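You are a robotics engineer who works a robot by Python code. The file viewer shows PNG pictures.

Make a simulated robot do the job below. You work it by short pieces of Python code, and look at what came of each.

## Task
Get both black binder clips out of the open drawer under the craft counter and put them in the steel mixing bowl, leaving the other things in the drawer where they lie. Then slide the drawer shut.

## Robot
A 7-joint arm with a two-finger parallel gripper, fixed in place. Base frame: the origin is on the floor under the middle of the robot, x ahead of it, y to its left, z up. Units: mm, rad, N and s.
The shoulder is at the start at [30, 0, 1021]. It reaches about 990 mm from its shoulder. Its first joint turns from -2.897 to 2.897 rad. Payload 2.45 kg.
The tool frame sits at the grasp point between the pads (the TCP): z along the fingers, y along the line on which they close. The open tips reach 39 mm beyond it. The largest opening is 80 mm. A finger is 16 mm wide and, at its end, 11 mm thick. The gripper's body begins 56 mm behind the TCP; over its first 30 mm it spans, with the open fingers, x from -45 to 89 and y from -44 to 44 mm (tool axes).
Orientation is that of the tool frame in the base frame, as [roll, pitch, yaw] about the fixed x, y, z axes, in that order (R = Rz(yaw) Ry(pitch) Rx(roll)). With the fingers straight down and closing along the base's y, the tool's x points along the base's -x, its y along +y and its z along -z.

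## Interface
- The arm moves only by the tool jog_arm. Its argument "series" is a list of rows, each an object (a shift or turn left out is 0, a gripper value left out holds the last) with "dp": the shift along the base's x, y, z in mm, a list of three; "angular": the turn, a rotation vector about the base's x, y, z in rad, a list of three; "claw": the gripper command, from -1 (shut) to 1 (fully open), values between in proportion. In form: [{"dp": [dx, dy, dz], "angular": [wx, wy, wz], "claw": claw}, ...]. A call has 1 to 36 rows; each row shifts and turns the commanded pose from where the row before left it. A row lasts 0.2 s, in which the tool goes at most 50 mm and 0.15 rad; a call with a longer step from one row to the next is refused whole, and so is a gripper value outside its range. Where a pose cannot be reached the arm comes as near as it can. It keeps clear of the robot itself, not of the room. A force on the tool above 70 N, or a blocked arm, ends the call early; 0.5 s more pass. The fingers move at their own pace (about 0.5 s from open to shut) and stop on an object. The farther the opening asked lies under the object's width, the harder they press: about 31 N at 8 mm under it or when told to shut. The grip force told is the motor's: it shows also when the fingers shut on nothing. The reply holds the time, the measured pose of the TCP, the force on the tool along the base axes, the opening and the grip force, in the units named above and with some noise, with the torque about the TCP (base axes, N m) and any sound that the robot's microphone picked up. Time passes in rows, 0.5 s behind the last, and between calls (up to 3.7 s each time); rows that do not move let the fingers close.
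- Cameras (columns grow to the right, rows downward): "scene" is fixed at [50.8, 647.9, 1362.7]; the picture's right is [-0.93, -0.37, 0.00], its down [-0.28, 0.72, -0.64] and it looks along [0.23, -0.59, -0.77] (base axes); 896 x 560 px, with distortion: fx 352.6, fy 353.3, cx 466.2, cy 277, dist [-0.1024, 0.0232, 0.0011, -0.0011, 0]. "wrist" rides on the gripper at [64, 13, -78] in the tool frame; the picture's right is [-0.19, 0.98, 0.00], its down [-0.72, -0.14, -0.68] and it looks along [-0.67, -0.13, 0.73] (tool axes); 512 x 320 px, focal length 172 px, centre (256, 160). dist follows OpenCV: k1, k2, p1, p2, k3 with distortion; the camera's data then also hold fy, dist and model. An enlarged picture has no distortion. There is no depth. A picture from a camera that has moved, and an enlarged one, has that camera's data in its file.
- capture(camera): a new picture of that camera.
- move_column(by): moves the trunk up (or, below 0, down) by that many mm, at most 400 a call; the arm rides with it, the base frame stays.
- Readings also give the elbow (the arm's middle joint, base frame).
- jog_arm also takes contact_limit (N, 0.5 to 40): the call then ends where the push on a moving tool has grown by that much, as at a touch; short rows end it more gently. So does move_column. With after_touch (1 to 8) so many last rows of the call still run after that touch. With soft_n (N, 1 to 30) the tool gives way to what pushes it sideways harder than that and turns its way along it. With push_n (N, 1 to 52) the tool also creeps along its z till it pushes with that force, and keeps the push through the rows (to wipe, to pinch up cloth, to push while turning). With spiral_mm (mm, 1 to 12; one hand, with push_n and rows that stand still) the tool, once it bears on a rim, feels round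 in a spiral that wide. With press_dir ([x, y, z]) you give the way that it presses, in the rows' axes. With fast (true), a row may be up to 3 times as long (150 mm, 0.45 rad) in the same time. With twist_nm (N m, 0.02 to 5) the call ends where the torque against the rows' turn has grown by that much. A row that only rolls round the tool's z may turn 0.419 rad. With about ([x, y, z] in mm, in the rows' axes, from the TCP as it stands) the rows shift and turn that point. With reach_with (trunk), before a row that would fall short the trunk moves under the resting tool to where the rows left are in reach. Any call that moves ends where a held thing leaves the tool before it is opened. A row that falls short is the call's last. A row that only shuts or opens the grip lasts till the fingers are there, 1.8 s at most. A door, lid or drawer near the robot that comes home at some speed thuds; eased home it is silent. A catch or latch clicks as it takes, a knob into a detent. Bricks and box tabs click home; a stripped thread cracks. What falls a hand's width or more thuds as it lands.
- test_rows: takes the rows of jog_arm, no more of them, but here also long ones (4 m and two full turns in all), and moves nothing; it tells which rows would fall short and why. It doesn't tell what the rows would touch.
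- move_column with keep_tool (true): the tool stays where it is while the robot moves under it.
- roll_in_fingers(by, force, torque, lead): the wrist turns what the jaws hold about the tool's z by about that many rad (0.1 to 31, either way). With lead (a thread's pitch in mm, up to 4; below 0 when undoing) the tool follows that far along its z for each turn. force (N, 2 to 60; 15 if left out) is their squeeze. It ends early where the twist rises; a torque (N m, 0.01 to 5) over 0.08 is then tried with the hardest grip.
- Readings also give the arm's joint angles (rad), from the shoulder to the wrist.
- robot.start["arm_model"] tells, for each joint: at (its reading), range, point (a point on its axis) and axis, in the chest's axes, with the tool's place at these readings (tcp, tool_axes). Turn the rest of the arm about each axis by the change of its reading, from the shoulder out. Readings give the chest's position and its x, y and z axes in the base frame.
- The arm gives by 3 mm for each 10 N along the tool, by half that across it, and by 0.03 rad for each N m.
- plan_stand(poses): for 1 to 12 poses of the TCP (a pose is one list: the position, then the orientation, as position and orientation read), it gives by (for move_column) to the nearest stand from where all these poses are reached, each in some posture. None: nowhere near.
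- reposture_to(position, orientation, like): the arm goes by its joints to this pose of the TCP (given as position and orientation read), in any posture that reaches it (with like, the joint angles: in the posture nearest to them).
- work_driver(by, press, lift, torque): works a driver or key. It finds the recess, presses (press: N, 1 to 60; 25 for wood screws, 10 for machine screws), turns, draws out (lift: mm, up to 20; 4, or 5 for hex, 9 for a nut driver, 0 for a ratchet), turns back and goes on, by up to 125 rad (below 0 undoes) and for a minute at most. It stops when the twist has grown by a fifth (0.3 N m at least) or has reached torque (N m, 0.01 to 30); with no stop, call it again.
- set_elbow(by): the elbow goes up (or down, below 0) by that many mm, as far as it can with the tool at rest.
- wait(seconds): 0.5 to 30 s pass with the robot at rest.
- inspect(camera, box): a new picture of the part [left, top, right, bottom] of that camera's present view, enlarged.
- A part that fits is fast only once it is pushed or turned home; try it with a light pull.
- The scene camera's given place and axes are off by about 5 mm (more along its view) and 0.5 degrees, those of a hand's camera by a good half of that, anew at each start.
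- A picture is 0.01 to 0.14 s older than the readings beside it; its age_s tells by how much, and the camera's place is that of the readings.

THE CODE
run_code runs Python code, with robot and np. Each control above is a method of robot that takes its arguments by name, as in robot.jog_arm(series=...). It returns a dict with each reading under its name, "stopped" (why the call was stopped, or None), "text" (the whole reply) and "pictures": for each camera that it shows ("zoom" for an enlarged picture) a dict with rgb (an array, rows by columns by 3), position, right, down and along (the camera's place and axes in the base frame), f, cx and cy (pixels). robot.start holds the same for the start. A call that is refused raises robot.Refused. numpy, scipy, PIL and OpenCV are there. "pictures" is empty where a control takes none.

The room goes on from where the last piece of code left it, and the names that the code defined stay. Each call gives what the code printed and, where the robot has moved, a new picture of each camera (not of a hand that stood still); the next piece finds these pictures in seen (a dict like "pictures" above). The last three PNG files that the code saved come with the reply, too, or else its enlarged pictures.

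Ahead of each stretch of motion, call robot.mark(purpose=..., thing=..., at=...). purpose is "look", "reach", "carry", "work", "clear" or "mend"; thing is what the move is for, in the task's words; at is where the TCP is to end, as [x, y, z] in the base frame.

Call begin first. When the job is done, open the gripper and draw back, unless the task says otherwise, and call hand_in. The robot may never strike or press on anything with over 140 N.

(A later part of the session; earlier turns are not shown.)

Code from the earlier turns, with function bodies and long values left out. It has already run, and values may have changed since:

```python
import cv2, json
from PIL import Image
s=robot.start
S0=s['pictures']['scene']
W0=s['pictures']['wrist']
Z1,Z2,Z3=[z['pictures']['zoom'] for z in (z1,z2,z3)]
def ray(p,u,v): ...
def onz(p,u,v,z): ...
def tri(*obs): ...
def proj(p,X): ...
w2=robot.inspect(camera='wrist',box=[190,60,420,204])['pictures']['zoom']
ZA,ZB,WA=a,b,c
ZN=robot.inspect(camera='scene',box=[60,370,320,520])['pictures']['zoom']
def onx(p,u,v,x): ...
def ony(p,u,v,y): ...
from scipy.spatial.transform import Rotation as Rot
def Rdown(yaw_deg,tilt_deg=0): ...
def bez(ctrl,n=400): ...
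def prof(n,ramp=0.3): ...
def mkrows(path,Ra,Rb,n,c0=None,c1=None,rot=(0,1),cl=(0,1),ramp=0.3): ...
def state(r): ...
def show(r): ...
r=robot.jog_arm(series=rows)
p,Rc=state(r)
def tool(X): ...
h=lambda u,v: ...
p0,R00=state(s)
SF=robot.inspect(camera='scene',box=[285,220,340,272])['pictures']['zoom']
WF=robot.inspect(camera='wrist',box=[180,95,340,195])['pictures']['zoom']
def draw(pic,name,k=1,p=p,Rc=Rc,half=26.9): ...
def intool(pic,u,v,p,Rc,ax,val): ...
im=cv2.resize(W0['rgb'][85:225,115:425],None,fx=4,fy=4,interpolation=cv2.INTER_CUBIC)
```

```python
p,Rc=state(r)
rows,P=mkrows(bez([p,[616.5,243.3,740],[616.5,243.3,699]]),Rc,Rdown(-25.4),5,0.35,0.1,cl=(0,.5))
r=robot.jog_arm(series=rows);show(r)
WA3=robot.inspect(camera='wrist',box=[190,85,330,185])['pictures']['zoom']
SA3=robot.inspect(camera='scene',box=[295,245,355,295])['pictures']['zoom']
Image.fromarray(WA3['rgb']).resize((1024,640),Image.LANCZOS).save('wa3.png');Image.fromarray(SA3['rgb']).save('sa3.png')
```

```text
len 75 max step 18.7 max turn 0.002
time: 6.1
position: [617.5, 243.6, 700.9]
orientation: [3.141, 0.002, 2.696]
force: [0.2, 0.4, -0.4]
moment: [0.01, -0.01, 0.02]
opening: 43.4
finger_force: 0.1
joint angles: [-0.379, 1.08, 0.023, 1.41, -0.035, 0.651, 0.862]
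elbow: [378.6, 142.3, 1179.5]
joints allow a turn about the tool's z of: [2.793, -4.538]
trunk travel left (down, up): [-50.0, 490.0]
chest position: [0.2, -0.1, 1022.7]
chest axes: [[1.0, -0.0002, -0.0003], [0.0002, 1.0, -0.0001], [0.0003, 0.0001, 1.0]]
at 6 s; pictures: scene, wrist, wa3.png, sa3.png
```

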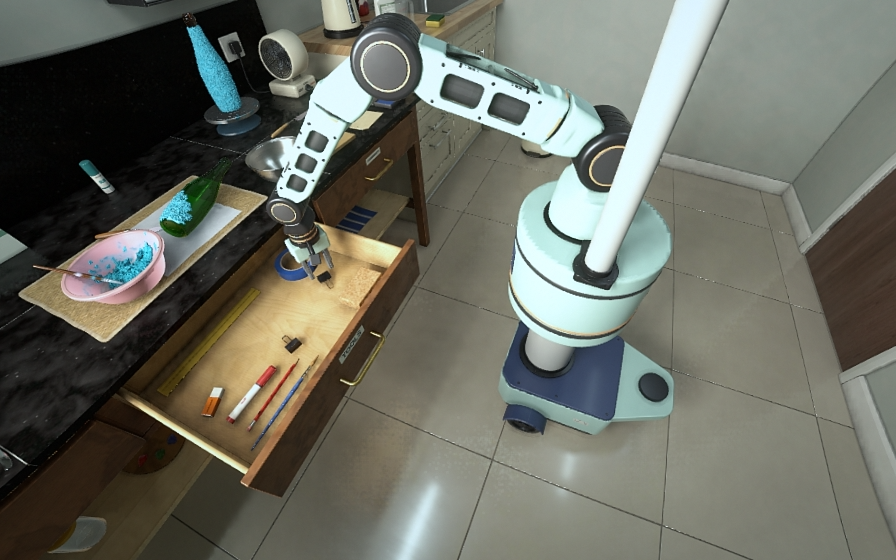

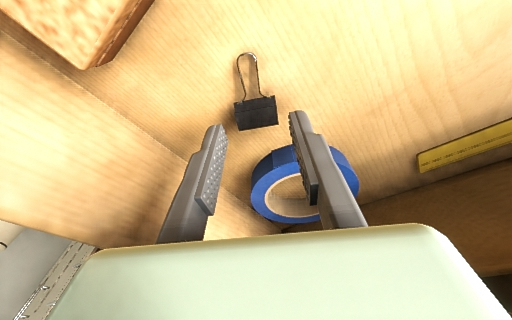

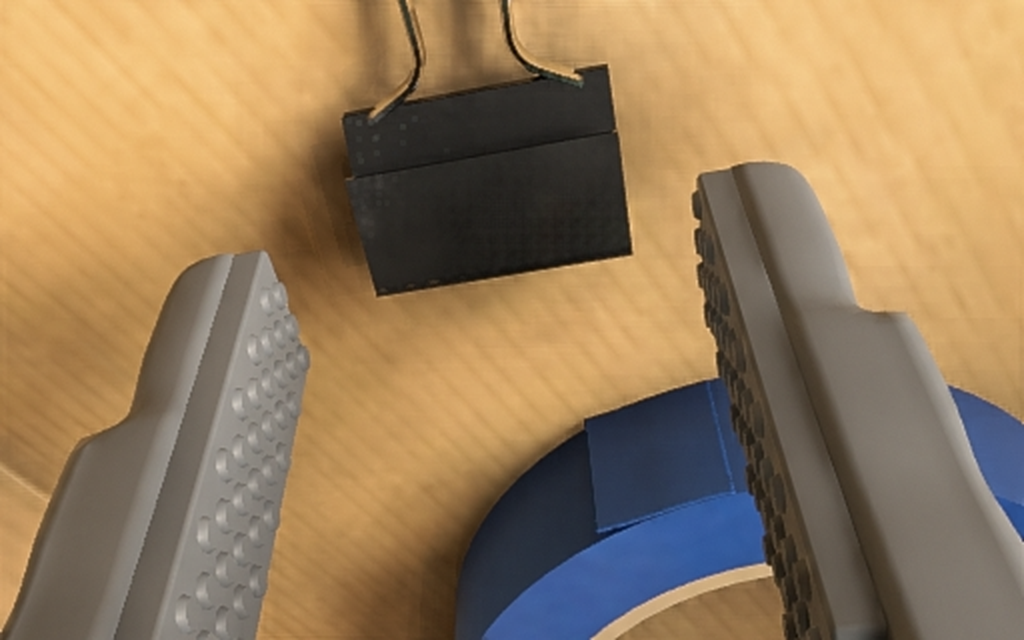

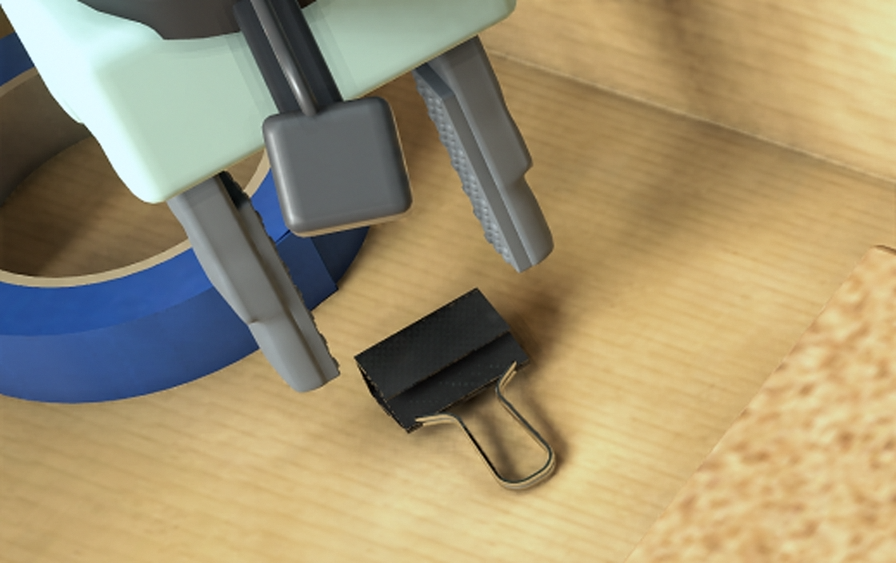

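```python
p,Rc=state(r)
g=lambda u,v:(WA3,u/2-.25,v/2-.25)
for nm,w,w_,a in [('top back -y',(377,296),(464,265),(477,288)),('top back +y',(633,254),(566,246),(354,357)),('lip -y',(343,113),(453,191),(530,361)),('lip +y',(607,65),(556,170),(409,432))]:
    X,e=tri(g(*w),h(*w_));X2,e2=tri(g(*w),(SA3,*a));print(nm,tool(X),e,tool(X2),e2,X)
for nm,w,a in [('-y tip',(264,251),(519,272)),('+y tip',(698,175),(340,374))]:
    X2,e2=tri(g(*w),(SA3,*a));print(nm,tool(X2),e2,intool(*g(*w),p,Rc,0,8))
for zt in (662,665,668):
    a=onz(*g(377,296),zt);b=onz(*g(633,254),zt);c=onz(*g(343,113),zt-11);d=onz(*g(607,65),zt-11)
    print(zt,tool(a),tool(b),tool(c),tool(d),np.linalg.norm(b-a).round(1),np.linalg.norm(d-c).round(1))
```

```text
top back -y [ -8.3 -15.5  39.2] [0.7, 0.7] [-11.  -18.7  41.6] [3.1, 3.1] [618.4 226.  661.7]
top back +y [-6.8 16.7 36.2] [0.4, 0.4] [ 1.3 14.6 25.8] [2.5, 2.5] [630.9 255.7 664.7]
lip -y [ 10.1 -15.7  52. ] [0.5, 0.5] [ 10.7 -17.8  49. ] [3.2, 3.2] [601.7 233.8 648.9]
lip +y [12.1 16.5 46.1] [0.5, 0.5] [14.8 14.1 42.4] [3.0, 3.0] [613.8 263.7 654.8]
-y tip [  4.3 -26.1  29.2] [2.9, 2.9] [  8.  -21.8  25.1]
+y tip [15.9 20.9 13.5] [2.3, 2.3] [ 8.  24.1 25.1]
662 [ -8.4 -14.8  38.9] [-8.5 17.1 38.9] [ 10.7 -14.7  49.9] [10.4 17.1 49.9] 31.9 31.9
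665 [ -6.5 -14.1  35.9] [-6.7 17.  35.9] [ 12.  -14.1  46.9] [11.7 17.  46.9] 31.1 31.1
668 [ -4.7 -13.3  32.9] [-4.8 16.9 32.9] [ 13.2 -13.4  43.9] [13.  16.9 43.9] 30.3 30.4
at 6 s; pictures: none, as the robot has not moved
```

```python
robot.mark(purpose='reach',thing='black binder clip (by the tape)',at=[617.5,243.6,675])
r=robot.jog_arm(series=[{'dp':[0,0,-d]} for d in (5,5,5,5,4,2)],contact_limit=5);print(r['stopped'],r['position'],r['force'])
if not r['stopped']:
    r=robot.jog_arm(series=[{'claw':-0.5}]);show(r)
WA4=robot.inspect(camera='wrist',box=[190,85,330,185])['pictures']['zoom']
SA4=robot.inspect(camera='scene',box=[295,245,355,295])['pictures']['zoom']
```

```text
None [617.1, 243.2, 674.0] [-0.7, -0.3, 0.3]
time: 8.7
position: [617.4, 243.3, 674.4]
orientation: [3.141, 0.002, 2.696]
force: [0.3, -1.3, -0.1]
mean force: [-0.1, -0.06, 0.21]
moment: [0.04, -0.01, 0.06]
opening: 31.9
finger_force: 31.3
joint angles: [-0.38, 1.129, 0.021, 1.389, -0.033, 0.623, 0.862]
elbow: [385.8, 142.8, 1160.2]
joints allow a turn about the tool's z of: [2.793, -4.538]
trunk travel left (down, up): [-50.0, 490.0]
chest position: [0.3, -0.1, 1022.7]
chest axes: [[1.0, -0.0002, -0.0004], [0.0002, 1.0, -0.0001], [0.0004, 0.0001, 1.0]]
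at 9 s; pictures: scene, wrist, 027_zoom.png, 028_zoom.png
```

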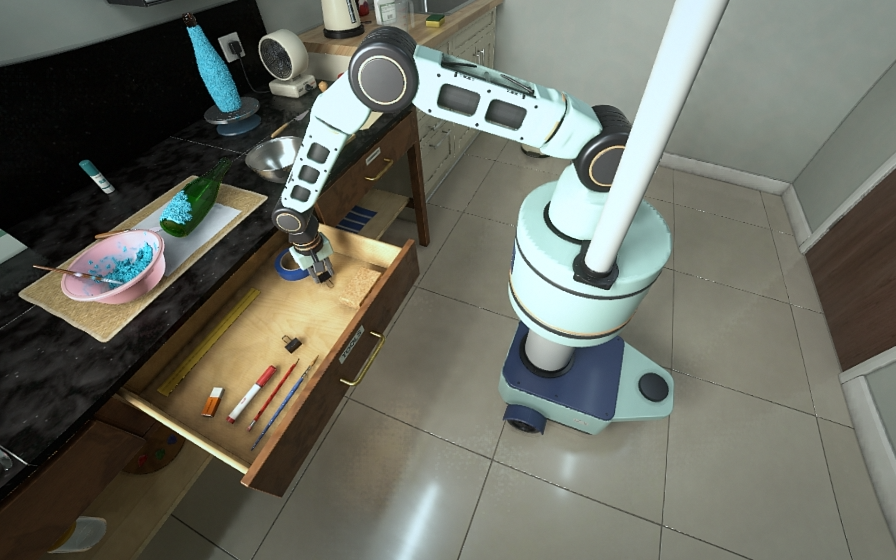

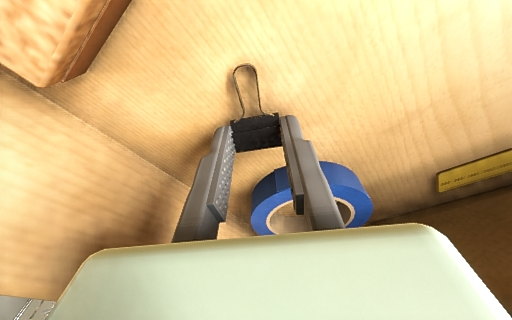

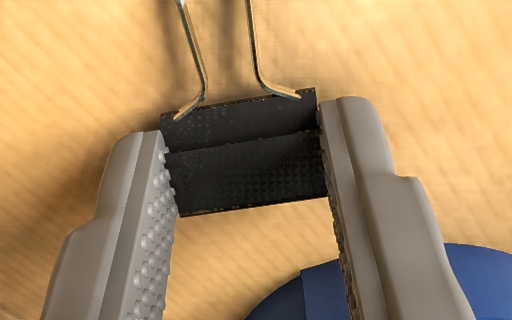

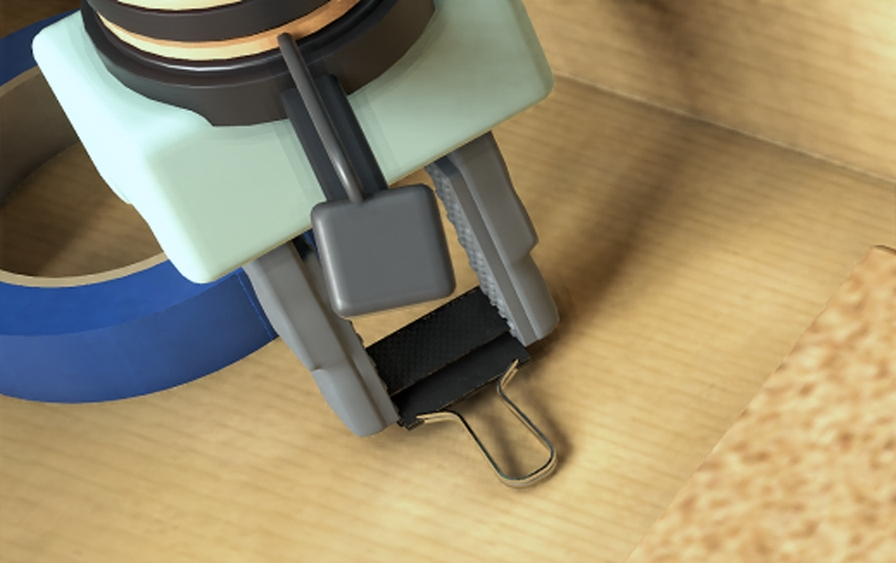

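```python
print('bottle mouth',tri((Z3,157,288),(W0,391,164)),'bottle base',tri((S0,175,228),(W0,470,147)))
p,Rc=state(r)
tgt=np.array([832,50,895.])
rows,P=mkrows(bez([p,[617,243,860],[610,245,1010],[832,50,1050],tgt]),Rc,Rc,17)
for q in P: print(q, 'd bowl',np.linalg.norm(q[:2]-[824,56]).round())
print(robot.test_rows(series=rows)['text'])
```

```text
bottle mouth (array([904.2, 152.2, 890.2]), [7.1, 7.1]) bottle base (array([897.5, 358.5, 852.6]), [8.2, 8.2])
len 564 max step 42.3 max turn 0.0
[617.4 243.3 674.4] d bowl 279.0
[617.4 243.3 680.9] d bowl 279.0
[617.3 243.2 699.8] d bowl 279.0
[617.4 243.  729.2] d bowl 279.0
[618.4 241.8 766.5] d bowl 277.0
[621.5 238.6 807.9] d bowl 273.0
[628.1 232.3 849.2] d bowl 264.0
[639.5 221.7 888.5] d bowl 248.0
[656.7 205.9 923.8] d bowl 225.0
[679.7 185.2 952.5] d bowl 194.0
[707.2 160.5 972.8] d bowl 157.0
[737.8 133.3 983.4] d bowl 116.0
[769.3 105.3 983.3] d bowl 74.0
[798.9  79.2 970.5] d bowl 34.0
[820.   60.6 946.5] d bowl 6.0
[829.6  52.1 920.1] d bowl 7.0
[831.8  50.1 901.5] d bowl 10.0
[832.  50. 895.] d bowl 10.0
would fall short: row 13, 14, 15 (row 13: the arm is stretched; short by 3.0 mm and 0.0 rad; no clear posture reaches the last pose from here; it does with the tool turned by [0.175, -0.489, 0.0] rad about the base axes; with reach_with the robot looks for a place from which the rows are in reach)
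at 9 s; pictures: scene, wrist
```

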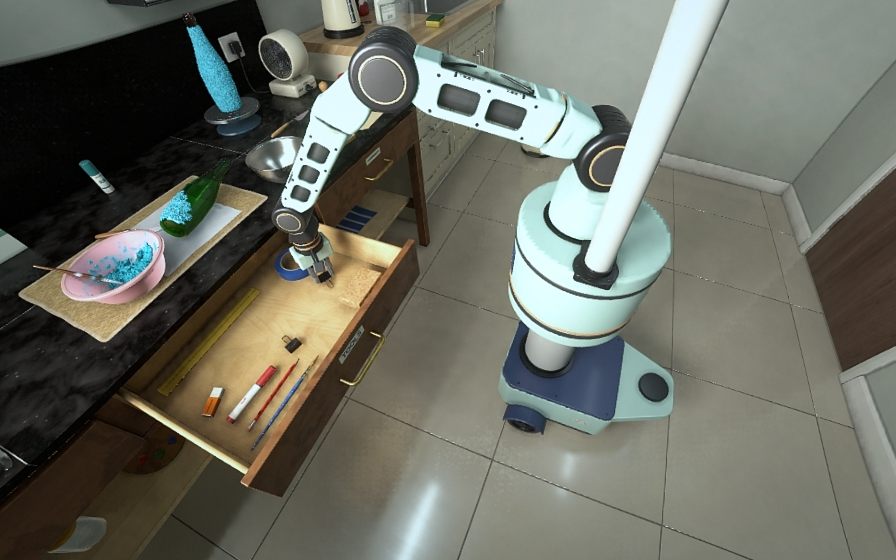

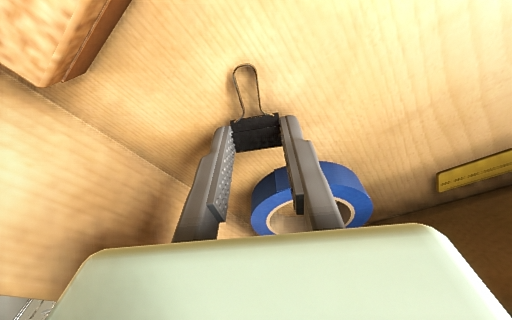

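```python
def Rtilt(yaw,tilt): return Rot.from_euler('y',-tilt,degrees=True)*Rdown(yaw)
tgt=np.array([826,48,895.])
rows,P=mkrows(bez([p,[617,243,860],[610,245,1000],[826,48,1040],tgt]),Rc,Rtilt(-25,12),17,rot=(.25,.8))
t=robot.test_rows(series=rows)['text'];print(t);print(P)
if t.startswith('every'):
    robot.mark(purpose='carry',thing='black binder clip to the steel mixing bowl',at=[826,48,840])
    r=robot.jog_arm(series=rows);show(r)
    WB1=robot.capture(camera='wrist')['pictures']['wrist']
    SB1=robot.inspect(camera='scene',box=[225,105,335,195])['pictures']['zoom']
    Image.fromarray(WB1['rgb']).resize((1024,640),Image.LANCZOS).save('wb1.png');Image.fromarray(SB1['rgb']).save('sb1.png')
```

```text
len 551 max step 41.3 max turn 0.028
every row is in reach
[[617.4 243.3 674.4]
 [617.4 243.3 680.7]
 [617.3 243.2 699.2]
 [617.4 243.  728. ]
 [618.3 241.8 764.4]
 [621.2 238.7 804.8]
 [627.4 232.5 845.2]
 [638.4 221.8 883.5]
 [655.1 206.  917.8]
 [677.2 185.2 945.7]
 [703.7 160.5 965.5]
 [733.  133.4 976.2]
 [763.3 105.5 977.1]
 [792.1  79.1 966.4]
 [813.3  59.6 944.6]
 [823.4  50.4 919.4]
 [825.8  48.1 901.3]
 [826.   48.  895. ]]
time: 12.8
position: [826.5, 46.1, 894.9]
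orientation: [3.049, 0.188, 2.692]
force: [0.2, -0.6, 0.4]
moment: [-0.01, -0.02, -0.02]
opening: 31.9
finger_force: 30.7
joint angles: [-0.052, 1.131, 0.023, 0.716, -0.035, 1.084, 0.513]
elbow: [413.8, 22.8, 1156.7]
joints allow a turn about the tool's z of: [2.618, -3.665]
trunk travel left (down, up): [-50.0, 490.0]
chest position: [0.1, -0.7, 1021.6]
chest axes: [[1.0, 0.0002, -0.0004], [-0.0002, 1.0, 0.0], [0.0004, 0.0, 1.0]]
at 13 s; pictures: scene, wrist, wb1.png, sb1.png
```

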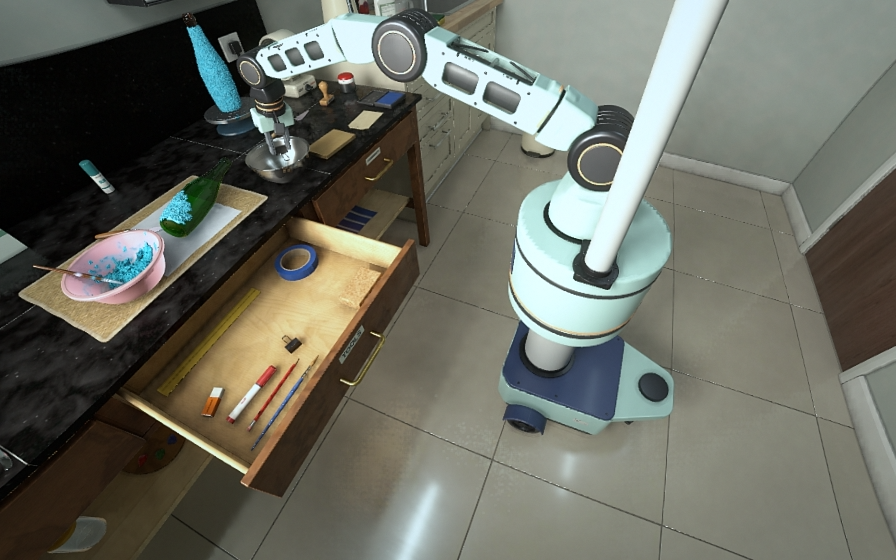

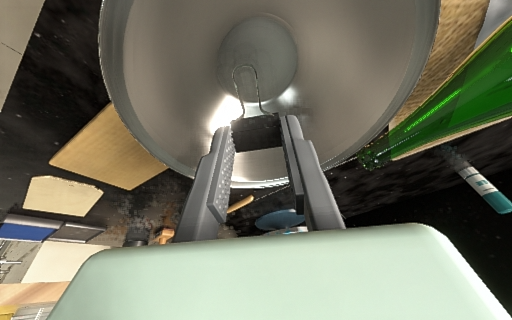

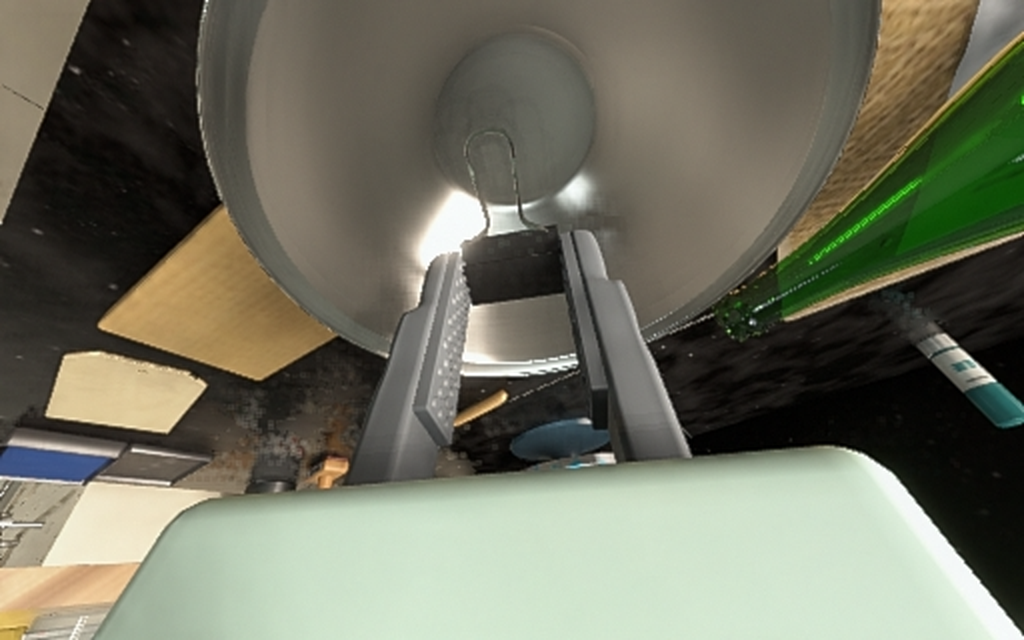

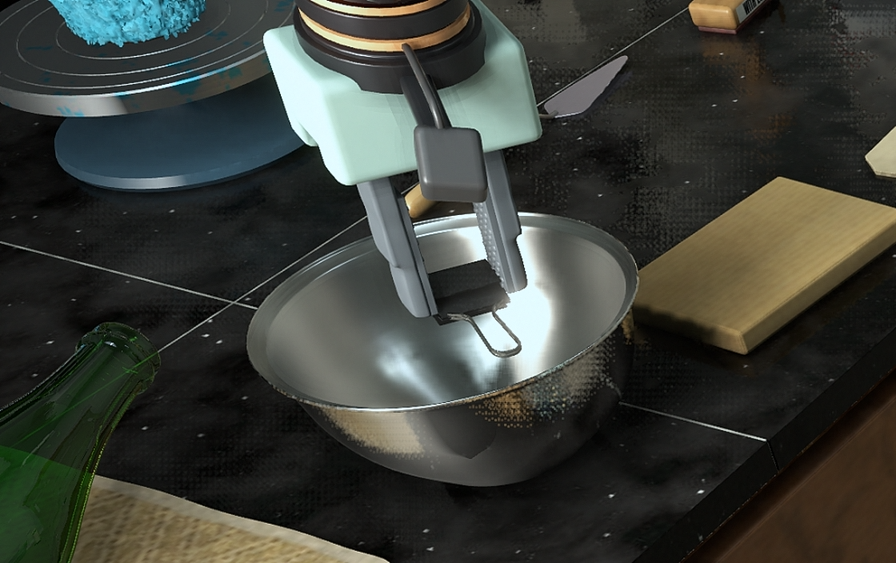

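```python
def circ(P):
    P=np.array(P)[:,:2];A=np.c_[2*P,np.ones(len(P))];so=np.linalg.lstsq(A,(P**2).sum(1),rcond=None)[0]
    return so[:2].round(1),round(np.sqrt(so[2]+so[0]**2+so[1]**2),1)
k=lambda u,v:(WB1,u/2-.25,v/2-.25)
for z in (804,808,812): print('bottom',z,circ([onz(*k(*q),z) for q in [(434,130),(460,58),(525,28),(580,55),(595,110),(570,178),(520,204)]]))
for z in (870,875,880,885): print('rim',z,circ([onz(*k(*q),z) for q in [(203,10),(197,100),(222,205),(280,290),(380,355),(510,376),(660,340),(770,250),(850,135),(880,20)]]))
print('board',tri(k(98,326),(w2,155,148)),tri(k(260,380),(w2,265,197)))
```

```text
bottom 804 (array([829.6,  61.4]), np.float64(36.0))
bottom 808 (array([827.8,  62. ]), np.float64(35.1))
bottom 812 (array([826. ,  62.6]), np.float64(34.2))
rim 870 (array([837.4,  57.5]), np.float64(94.4))
rim 875 (array([833.2,  59. ]), np.float64(89.3))
rim 880 (array([828.9,  60.5]), np.float64(84.1))
rim 885 (array([824.7,  61.9]), np.float64(79.0))
board (array([ 758.6, -186.2,  815.1]), [1.0, 1.0]) (array([807. , -67.8, 880.8]), [1.4, 1.4])
at 13 s; pictures: none, as the robot has not moved
```

```python
p,Rc=state(r)
d=np.array([827,43,841.])-p
robot.mark(purpose='carry',thing='black binder clip into the steel mixing bowl',at=[827,43,841])
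r=robot.jog_arm(series=[{'dp':list(d/11)} for i in range(11)],contact_limit=3);show(r)
SB2=robot.inspect(camera='scene',box=[225,105,335,195])['pictures']['zoom']
```

```text
time: 15.4
position: [826.1, 44.4, 843.4]
orientation: [3.049, 0.188, 2.692]
force: [1.1, 0.2, 0.7]
moment: [0.05, 0.06, -0.02]
opening: 31.9
finger_force: 30.8
joint angles: [-0.051, 1.18, 0.021, 0.759, -0.033, 0.991, 0.51]
elbow: [419.1, 21.0, 1140.0]
joints allow a turn about the tool's z of: [2.793, -3.84]
trunk travel left (down, up): [-50.0, 490.0]
chest position: [-0.2, -0.6, 1021.6]
chest axes: [[1.0, 0.0, -0.0004], [0.0, 1.0, -0.0001], [0.0004, 0.0001, 1.0]]
at 15 s; pictures: scene, wrist, 038_zoom.png
```

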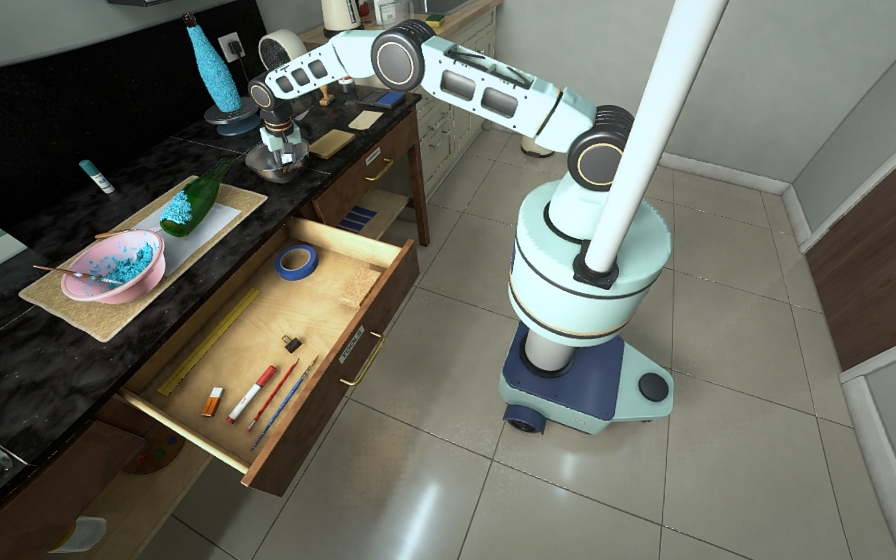

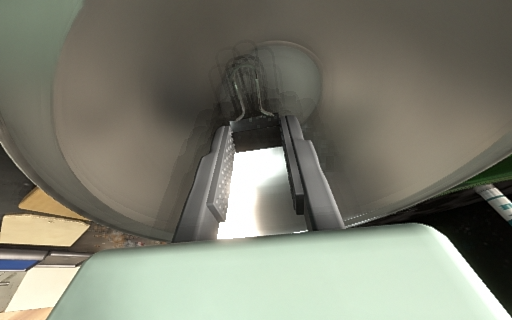

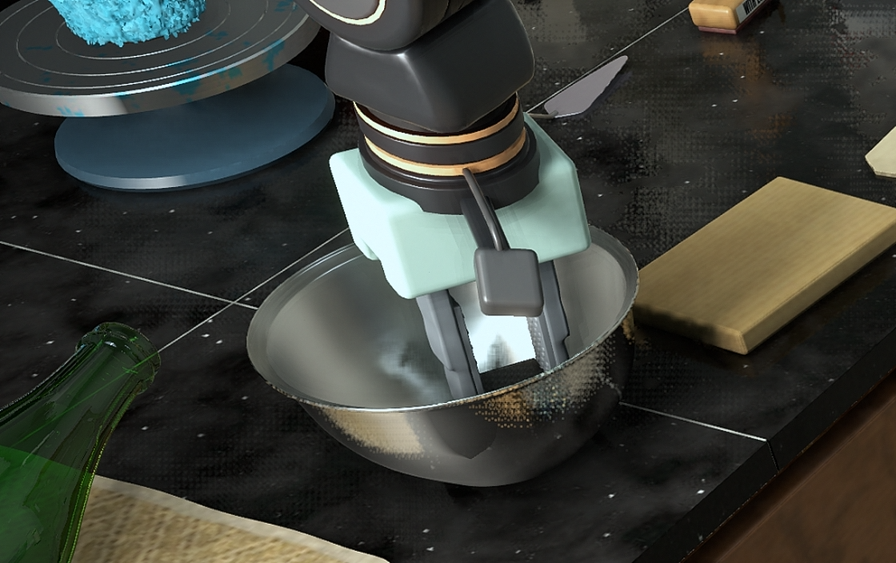

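```python
print(r['stopped'])
robot.mark(purpose='clear',thing='black binder clip in the bowl',at=[826,44,843])
r=robot.jog_arm(series=[{'claw':0.1}]);print(r['position'],r['opening'],r['force'],r.get('sound'))
zt=662
sa=[onz(ZA,479,192,zt),onz(ZA,329,277,zt)];wa=[onz(*g(377,296),zt),onz(*g(633,254),zt)]
off=(wa[0]+wa[1]-sa[0]-sa[1])/2;print(sa,wa,off)
sb=[onz(ZB,558,240,zt)+off,onz(ZB,392,379,zt)+off];e=sb[1]-sb[0];print(sb,np.linalg.norm(e),np.degrees(np.arctan2(e[1],e[0])))
print('A grasp rel to top back mid',np.array([617.3,243.4,0])-(wa[0]+wa[1])/2)
e/=np.linalg.norm(e);n=np.array([e[1],-e[0],0]);print('B grasp',(sb[0]+sb[1])/2+n*8.4-e*1.1)
print('marker end',onz(ZN,748,18,657)+off)
```

```text
None
[824.7, 45.6, 841.7] 43.5 [0.7, 0.7, 2.1] None
[array([617.3, 220.3, 662. ]), array([630.9, 248.6, 662. ])] [array([618.8, 226.6, 662. ]), array([632.7, 255.4, 662. ])] [1.6 6.5 0. ]
[array([553.4, 428.1, 662. ]), array([561.8, 458.5, 662. ])] 31.584289880337362 74.65510054471804
A grasp rel to top back mid [  -8.4    2.4 -662. ]
B grasp [565.4 440.  662. ]
marker end [569.2 505.3 657. ]
at 16 s; pictures: scene, wrist
```

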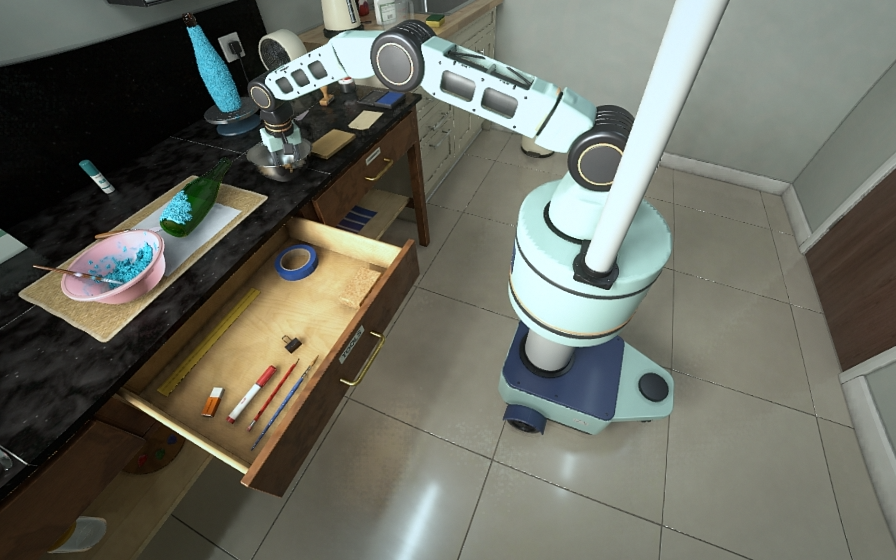

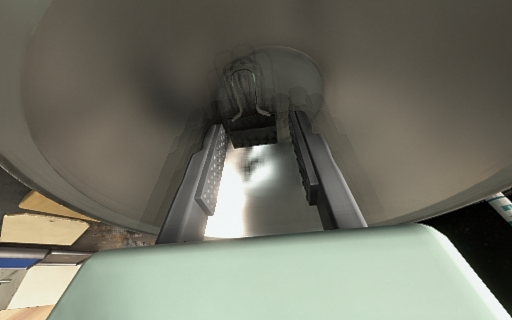

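```python
SB3=robot.inspect(camera='scene',box=[225,105,335,195])['pictures']['zoom']
p,Rc=state(r)
tgt=np.array([565.4,440,701.])
rows,P=mkrows(bez([p,[815,52,1040],[700,150,1010],[565.4,440,1000],[565.4,440,860],tgt]),Rc,Rdown(-15.3),22,rot=(.22,.75),ramp=.25)
for q in P: print(q, 'd bowl',np.linalg.norm(q[:2]-[829,61]).round())
print(robot.test_rows(series=rows)['text'])
Image.fromarray(SB3['rgb']).save('sb3.png')
```

```text
len 739 max step 41.0 max turn 0.029
[824.7  45.6 841.7] d bowl 16.0
[824.4  45.8 847.5] d bowl 16.0
[822.9  46.9 864.4] d bowl 15.0
[818.8  50.5 890.7] d bowl 15.0
[809.3  59.6 922.5] d bowl 20.0
[792.4  78.  952.6] d bowl 40.0
[770.  105.1 973.4] d bowl 74.0
[746.2 136.5 984.6] d bowl 112.0
[722.7 169.7 988.9] d bowl 152.0
[699.9 203.8 988.1] d bowl 192.0
[678.  238.1 983.3] d bowl 233.0
[657.1 272.2 974.6] d bowl 272.0
[637.3 305.8 961.9] d bowl 311.0
[618.9 338.2 944.9] d bowl 348.0
[602.3 368.4 922.8] d bowl 382.0
[588.2 394.9 895. ] d bowl 412.0
[577.4 415.7 861.4] d bowl 435.0
[570.5 429.5 823.5] d bowl 450.0
[567.  436.7 785.1] d bowl 458.0
[565.7 439.3 750.7] d bowl 461.0
[565.4 439.9 723.9] d bowl 462.0
[565.4 440.  706.8] d bowl 462.0
[565.4 440.  701. ] d bowl 462.0
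every row is in reach
at 16 s; pictures: scene, wrist, sb3.png
```

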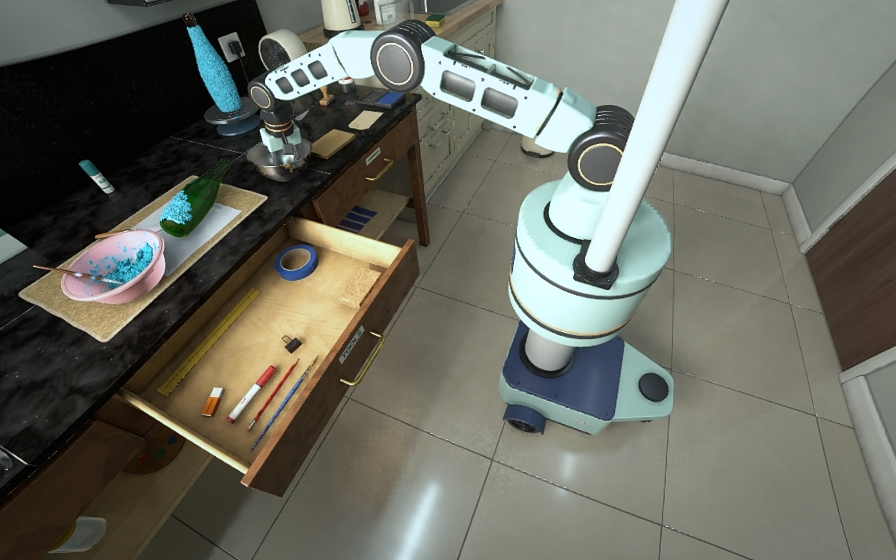

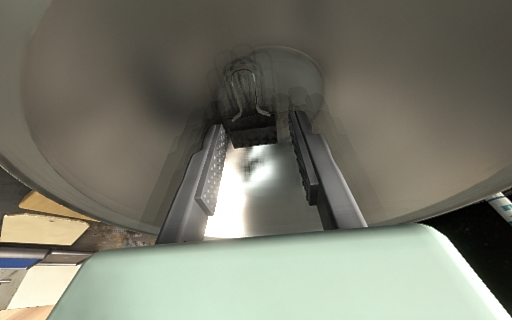

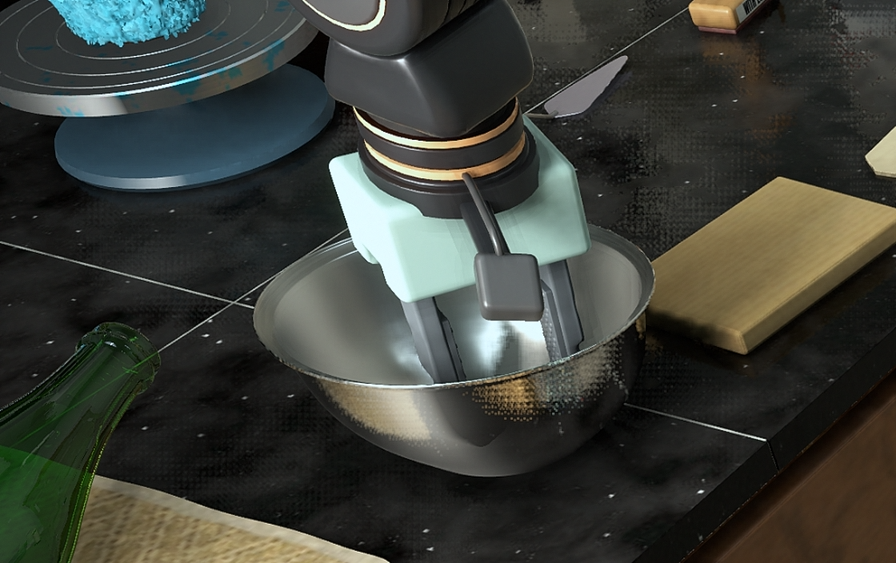

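```python
pre=[{'dp':[0,0.5,1.5]},{'dp':[0,0.5,2.]},{'dp':[0,0.5,3.]}]
p1=p+[0,1.5,6.5]
rows,P=mkrows(bez([p1,[815,52,1035],[700,150,1005],[565.4,440,1000],[565.4,440,860],tgt]),Rc,Rdown(-15.3),22,rot=(.22,.75),ramp=.25)
rows=pre+rows
t=robot.test_rows(series=rows)['text'];print(t)
if t.startswith('every'):
    robot.mark(purpose='clear',thing='steel mixing bowl',at=[float(x) for x in P[5]])
    robot.mark(purpose='reach',thing='second black binder clip',at=[565.4,440,675])
    r=robot.jog_arm(series=rows);show(r)
    WC=robot.inspect(camera='wrist',box=[190,70,330,170])['pictures']['zoom']
    SC=robot.inspect(camera='scene',box=[255,305,325,365])['pictures']['zoom']
    SB4=robot.inspect(camera='scene',box=[225,105,335,195])['pictures']['zoom']
    Image.fromarray(WC['rgb']).resize((1024,640),Image.LANCZOS).save('wc.png');Image.fromarray(SC['rgb']).save('sc.png');Image.fromarray(SB4['rgb']).save('sb4.png')
```

```text
len 730 max step 40.5 max turn 0.029
every row is in reach
time: 21.8
position: [565.9, 439.0, 701.0]
orientation: [-3.141, -0.005, 2.873]
force: [-0.1, 0.1, -0.6]
moment: [-0.02, 0.03, -0.02]
opening: 43.5
finger_force: 0.0
joint angles: [-0.651, 1.201, 0.066, 1.119, -0.079, 0.826, 0.997]
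elbow: [340.9, 239.6, 1131.6]
joints allow a turn about the tool's z of: [2.443, -4.538]
trunk travel left (down, up): [-50.0, 490.0]
chest position: [-0.2, -0.5, 1021.1]
chest axes: [[1.0, -0.0001, -0.0003], [0.0001, 1.0, -0.0002], [0.0003, 0.0002, 1.0]]
at 22 s; pictures: scene, wrist, wc.png, sc.png, sb4.png
```

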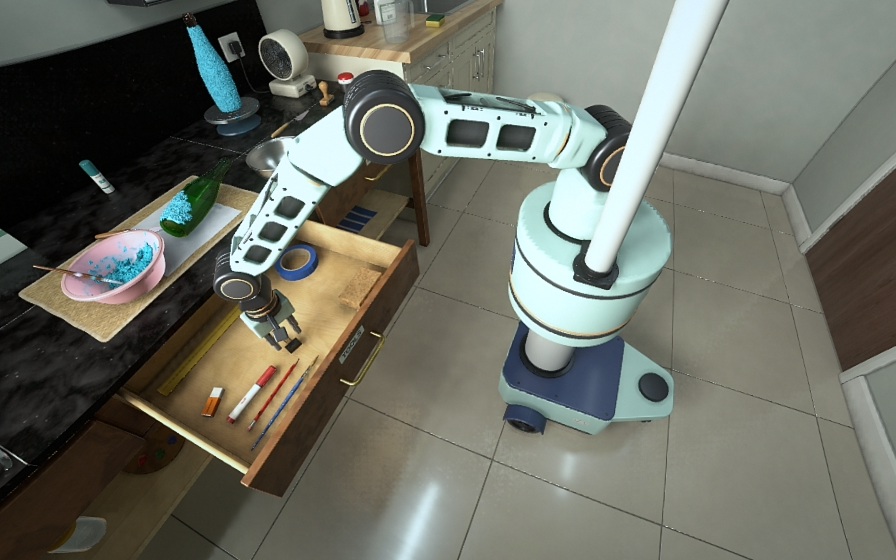

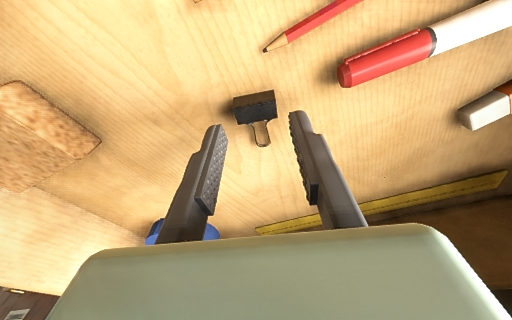

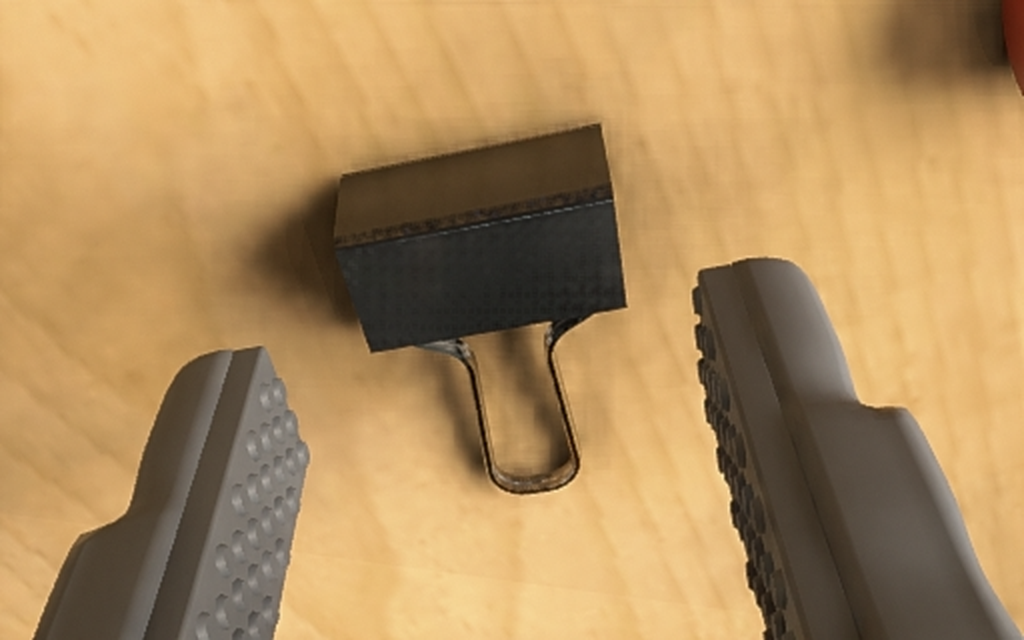

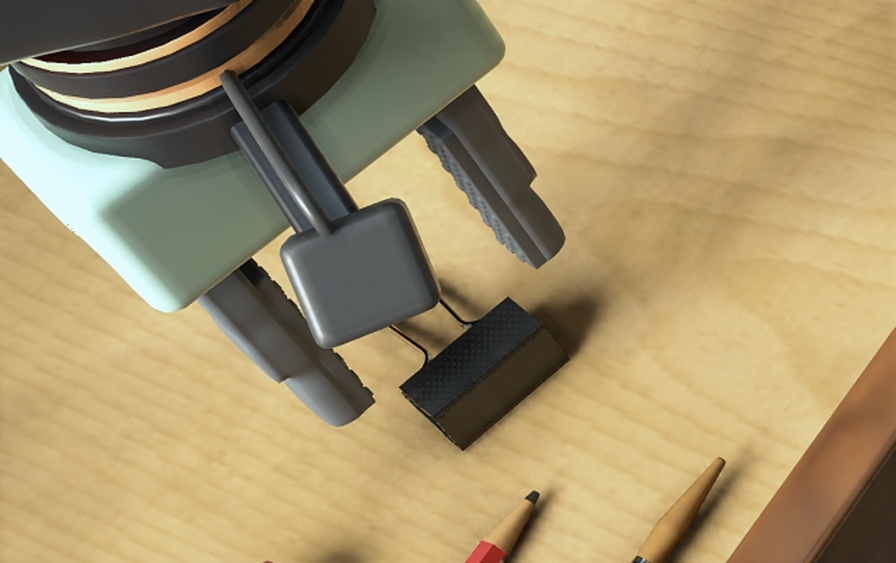

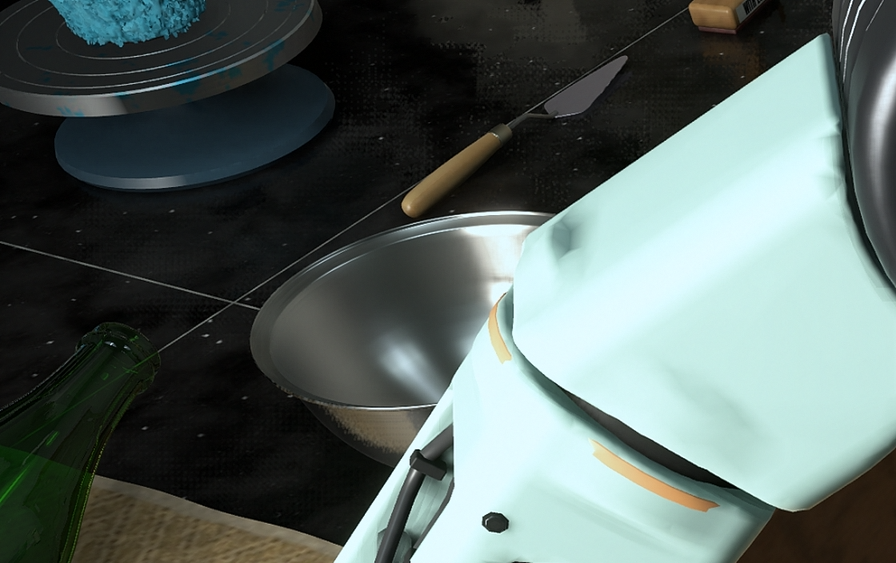

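```python
p,Rc=state(r)
m=lambda u,v:(WC,u/2-.25,v/2-.25)
for zt in (660,662,664):
    a=onz(*m(335,249),zt);b=onz(*m(613,199),zt);c=onz(*m(370,352),zt-2.7);d=onz(*m(626,306),zt-2.7);e_=onz(*m(342,175),zt-15);f=onz(*m(601,124),zt-15)
    print(zt,tool(a),tool(b),tool(c),tool(d),tool(e_),tool(f),np.linalg.norm(b-a).round(1),np.linalg.norm(d-c).round(1),np.linalg.norm(f-e_).round(1))
```

```text
660 [  9.  -14.9  41.1] [ 8.8 17.5 41. ] [ -6.6 -15.2  43.7] [-6.4 17.6 43.7] [ 11.4 -14.9  56.1] [11.5 17.6 56. ] 32.4 32.7 32.5
662 [  9.9 -14.5  39.1] [ 9.7 17.4 39. ] [ -5.5 -14.7  41.7] [-5.2 17.5 41.7] [ 12.2 -14.5  54.1] [12.3 17.5 54.1] 31.9 32.2 32.0
664 [ 10.8 -14.   37.1] [10.6 17.4 37. ] [ -4.3 -14.2  39.7] [-4.1 17.4 39.7] [ 13.  -14.   52.1] [13.  17.5 52.1] 31.3 31.7 31.5
at 22 s; pictures: none, as the robot has not moved
```

```python
robot.mark(purpose='reach',thing='second black binder clip',at=[564.7,439.6,675])
r=robot.jog_arm(series=[{'dp':[-1.2*d/26,.6*d/26,-d]} for d in (5,5,5,5,4,2)],contact_limit=5);print(r['stopped'],r['position'],r['force'])
if not r['stopped']:
    r=robot.jog_arm(series=[{'claw':-0.5}]);show(r)
WC2=robot.inspect(camera='wrist',box=[190,85,330,185])['pictures']['zoom']
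SC2=robot.inspect(camera='scene',box=[255,305,325,365])['pictures']['zoom']
```

```text
None [563.7, 439.9, 674.3] [0.5, -0.2, -0.1]
time: 24.2
position: [564.0, 440.0, 674.6]
orientation: [-3.139, -0.005, 2.873]
force: [0.5, 0.4, 0.3]
mean force: [0.16, 0.05, 0.45]
moment: [0.01, 0.02, 0.01]
opening: 31.9
finger_force: 30.8
joint angles: [-0.654, 1.253, 0.063, 1.091, -0.079, 0.805, 0.997]
elbow: [345.4, 242.6, 1107.5]
joints allow a turn about the tool's z of: [2.443, -4.538]
trunk travel left (down, up): [-50.0, 490.0]
chest position: [-0.2, -0.5, 1021.1]
chest axes: [[1.0, -0.0001, -0.0003], [0.0001, 1.0, -0.0002], [0.0003, 0.0002, 1.0]]
at 24 s; pictures: scene, wrist, 053_zoom.png, 054_zoom.png
```

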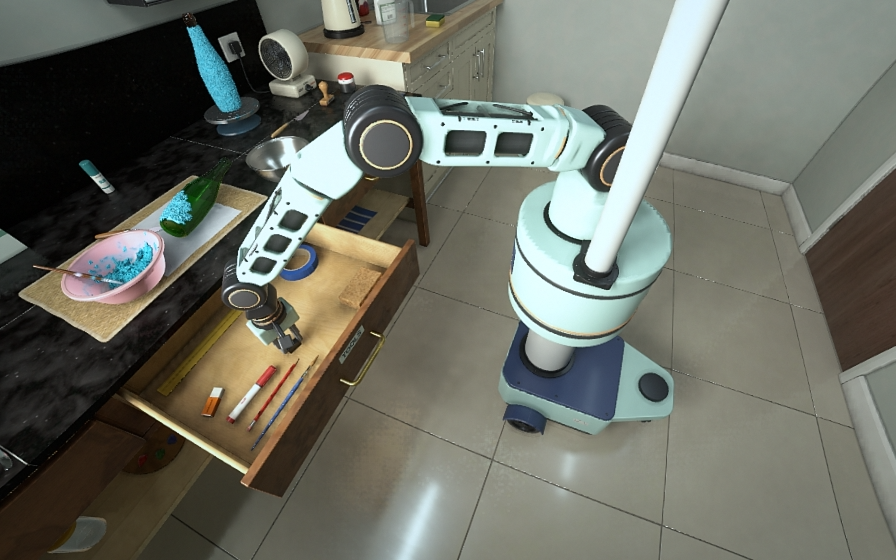

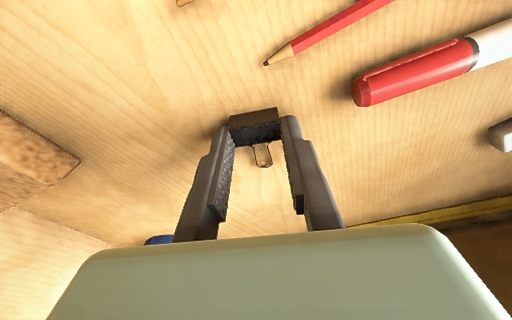

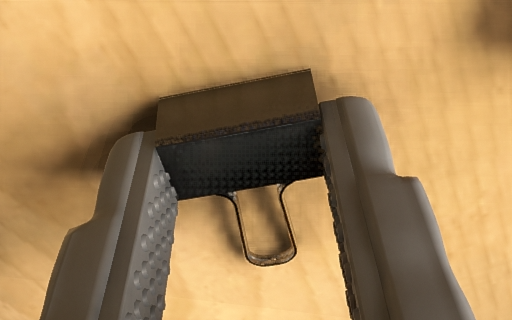

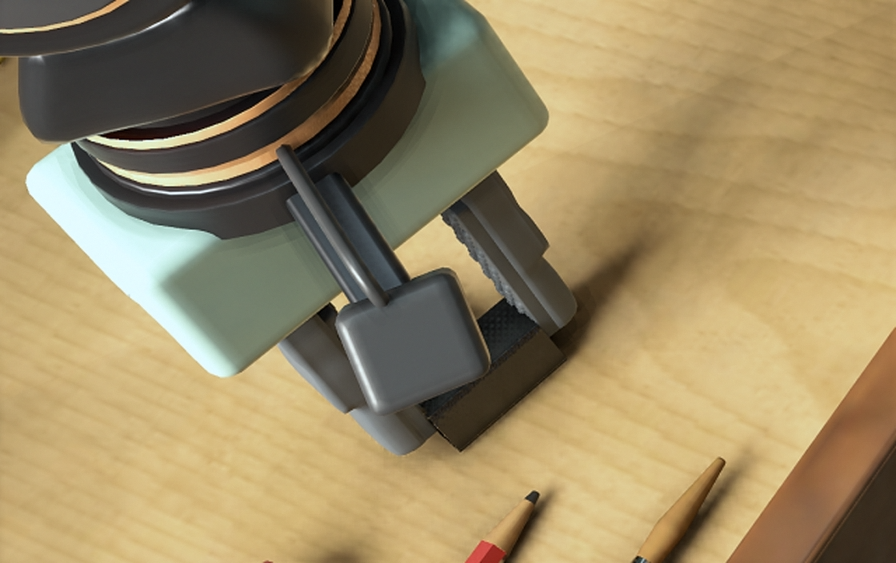

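```python
p,Rc=state(r)
tgt=np.array([822,76,895.])
rows,P=mkrows(bez([p,[564,440,860],[564,440,1000],[700,170,1000],[815,80,1020],tgt]),Rc,Rtilt(-20,12),21,rot=(.25,.8),ramp=.25)
for q in P: print(q, 'd bowl',np.linalg.norm(q[:2]-[829,61]).round())
t=robot.test_rows(series=rows)['text'];print(t)
if t.startswith('every'):
    robot.mark(purpose='carry',thing='second black binder clip to the steel mixing bowl',at=[822,76,852])
    r=robot.jog_arm(series=rows);show(r)
    WB5=robot.inspect(camera='wrist',box=[160,0,360,140])['pictures']['zoom']
    SB5=robot.inspect(camera='scene',box=[225,105,335,195])['pictures']['zoom']
    Image.fromarray((255*(WB5['rgb']/255.)**.75).astype('uint8')).resize((1024,640),Image.LANCZOS).save('wb5.png');Image.fromarray(SB5['rgb']).save('sb5.png')
```

```text
len 697 max step 40.5 max turn 0.024
[564.  440.  674.6] d bowl 462.0
[564.  440.  680.6] d bowl 462.0
[564.  440.  698.2] d bowl 462.0
[564.2 439.5 725.8] d bowl 462.0
[565.2 437.7 760.8] d bowl 460.0
[567.8 432.8 799.8] d bowl 454.0
[573.1 422.9 838.7] d bowl 443.0
[582.  406.8 874.7] d bowl 425.0
[594.8 384.4 905.9] d bowl 399.0
[610.8 357.2 931.1] d bowl 368.0
[629.2 326.9 950.7] d bowl 333.0
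[649.3 294.9 965.3] d bowl 295.0
[670.7 262.2 975.7] d bowl 256.0
[693.2 229.2 982.3] d bowl 216.0
[716.7 196.4 985.5] d bowl 176.0
[741.1 164.1 984.6] d bowl 135.0
[766.3 133.  978.7] d bowl 95.0
[790.8 105.3 965.1] d bowl 59.0
[809.6  86.3 942.7] d bowl 32.0
[818.8  78.3 918.2] d bowl 20.0
[821.6  76.3 901. ] d bowl 17.0
[822.  76. 895.] d bowl 17.0
every row is in reach
time: 28.9
position: [823.4, 76.3, 895.4]
orientation: [3.067, 0.202, 2.793]
force: [0.6, 1.0, -1.0]
moment: [-0.01, 0.02, 0.02]
opening: 31.9
finger_force: 30.7
joint angles: [-0.087, 1.119, 0.04, 0.738, -0.063, 1.07, 0.464]
elbow: [408.6, 36.1, 1164.1]
joints allow a turn about the tool's z of: [2.793, -3.665]
trunk travel left (down, up): [-50.0, 490.0]
chest position: [0.6, -0.1, 1020.7]
chest axes: [[1.0, -0.0001, -0.0004], [0.0001, 1.0, 0.0], [0.0004, 0.0, 1.0]]
at 29 s; pictures: scene, wrist, wb5.png, sb5.png
```

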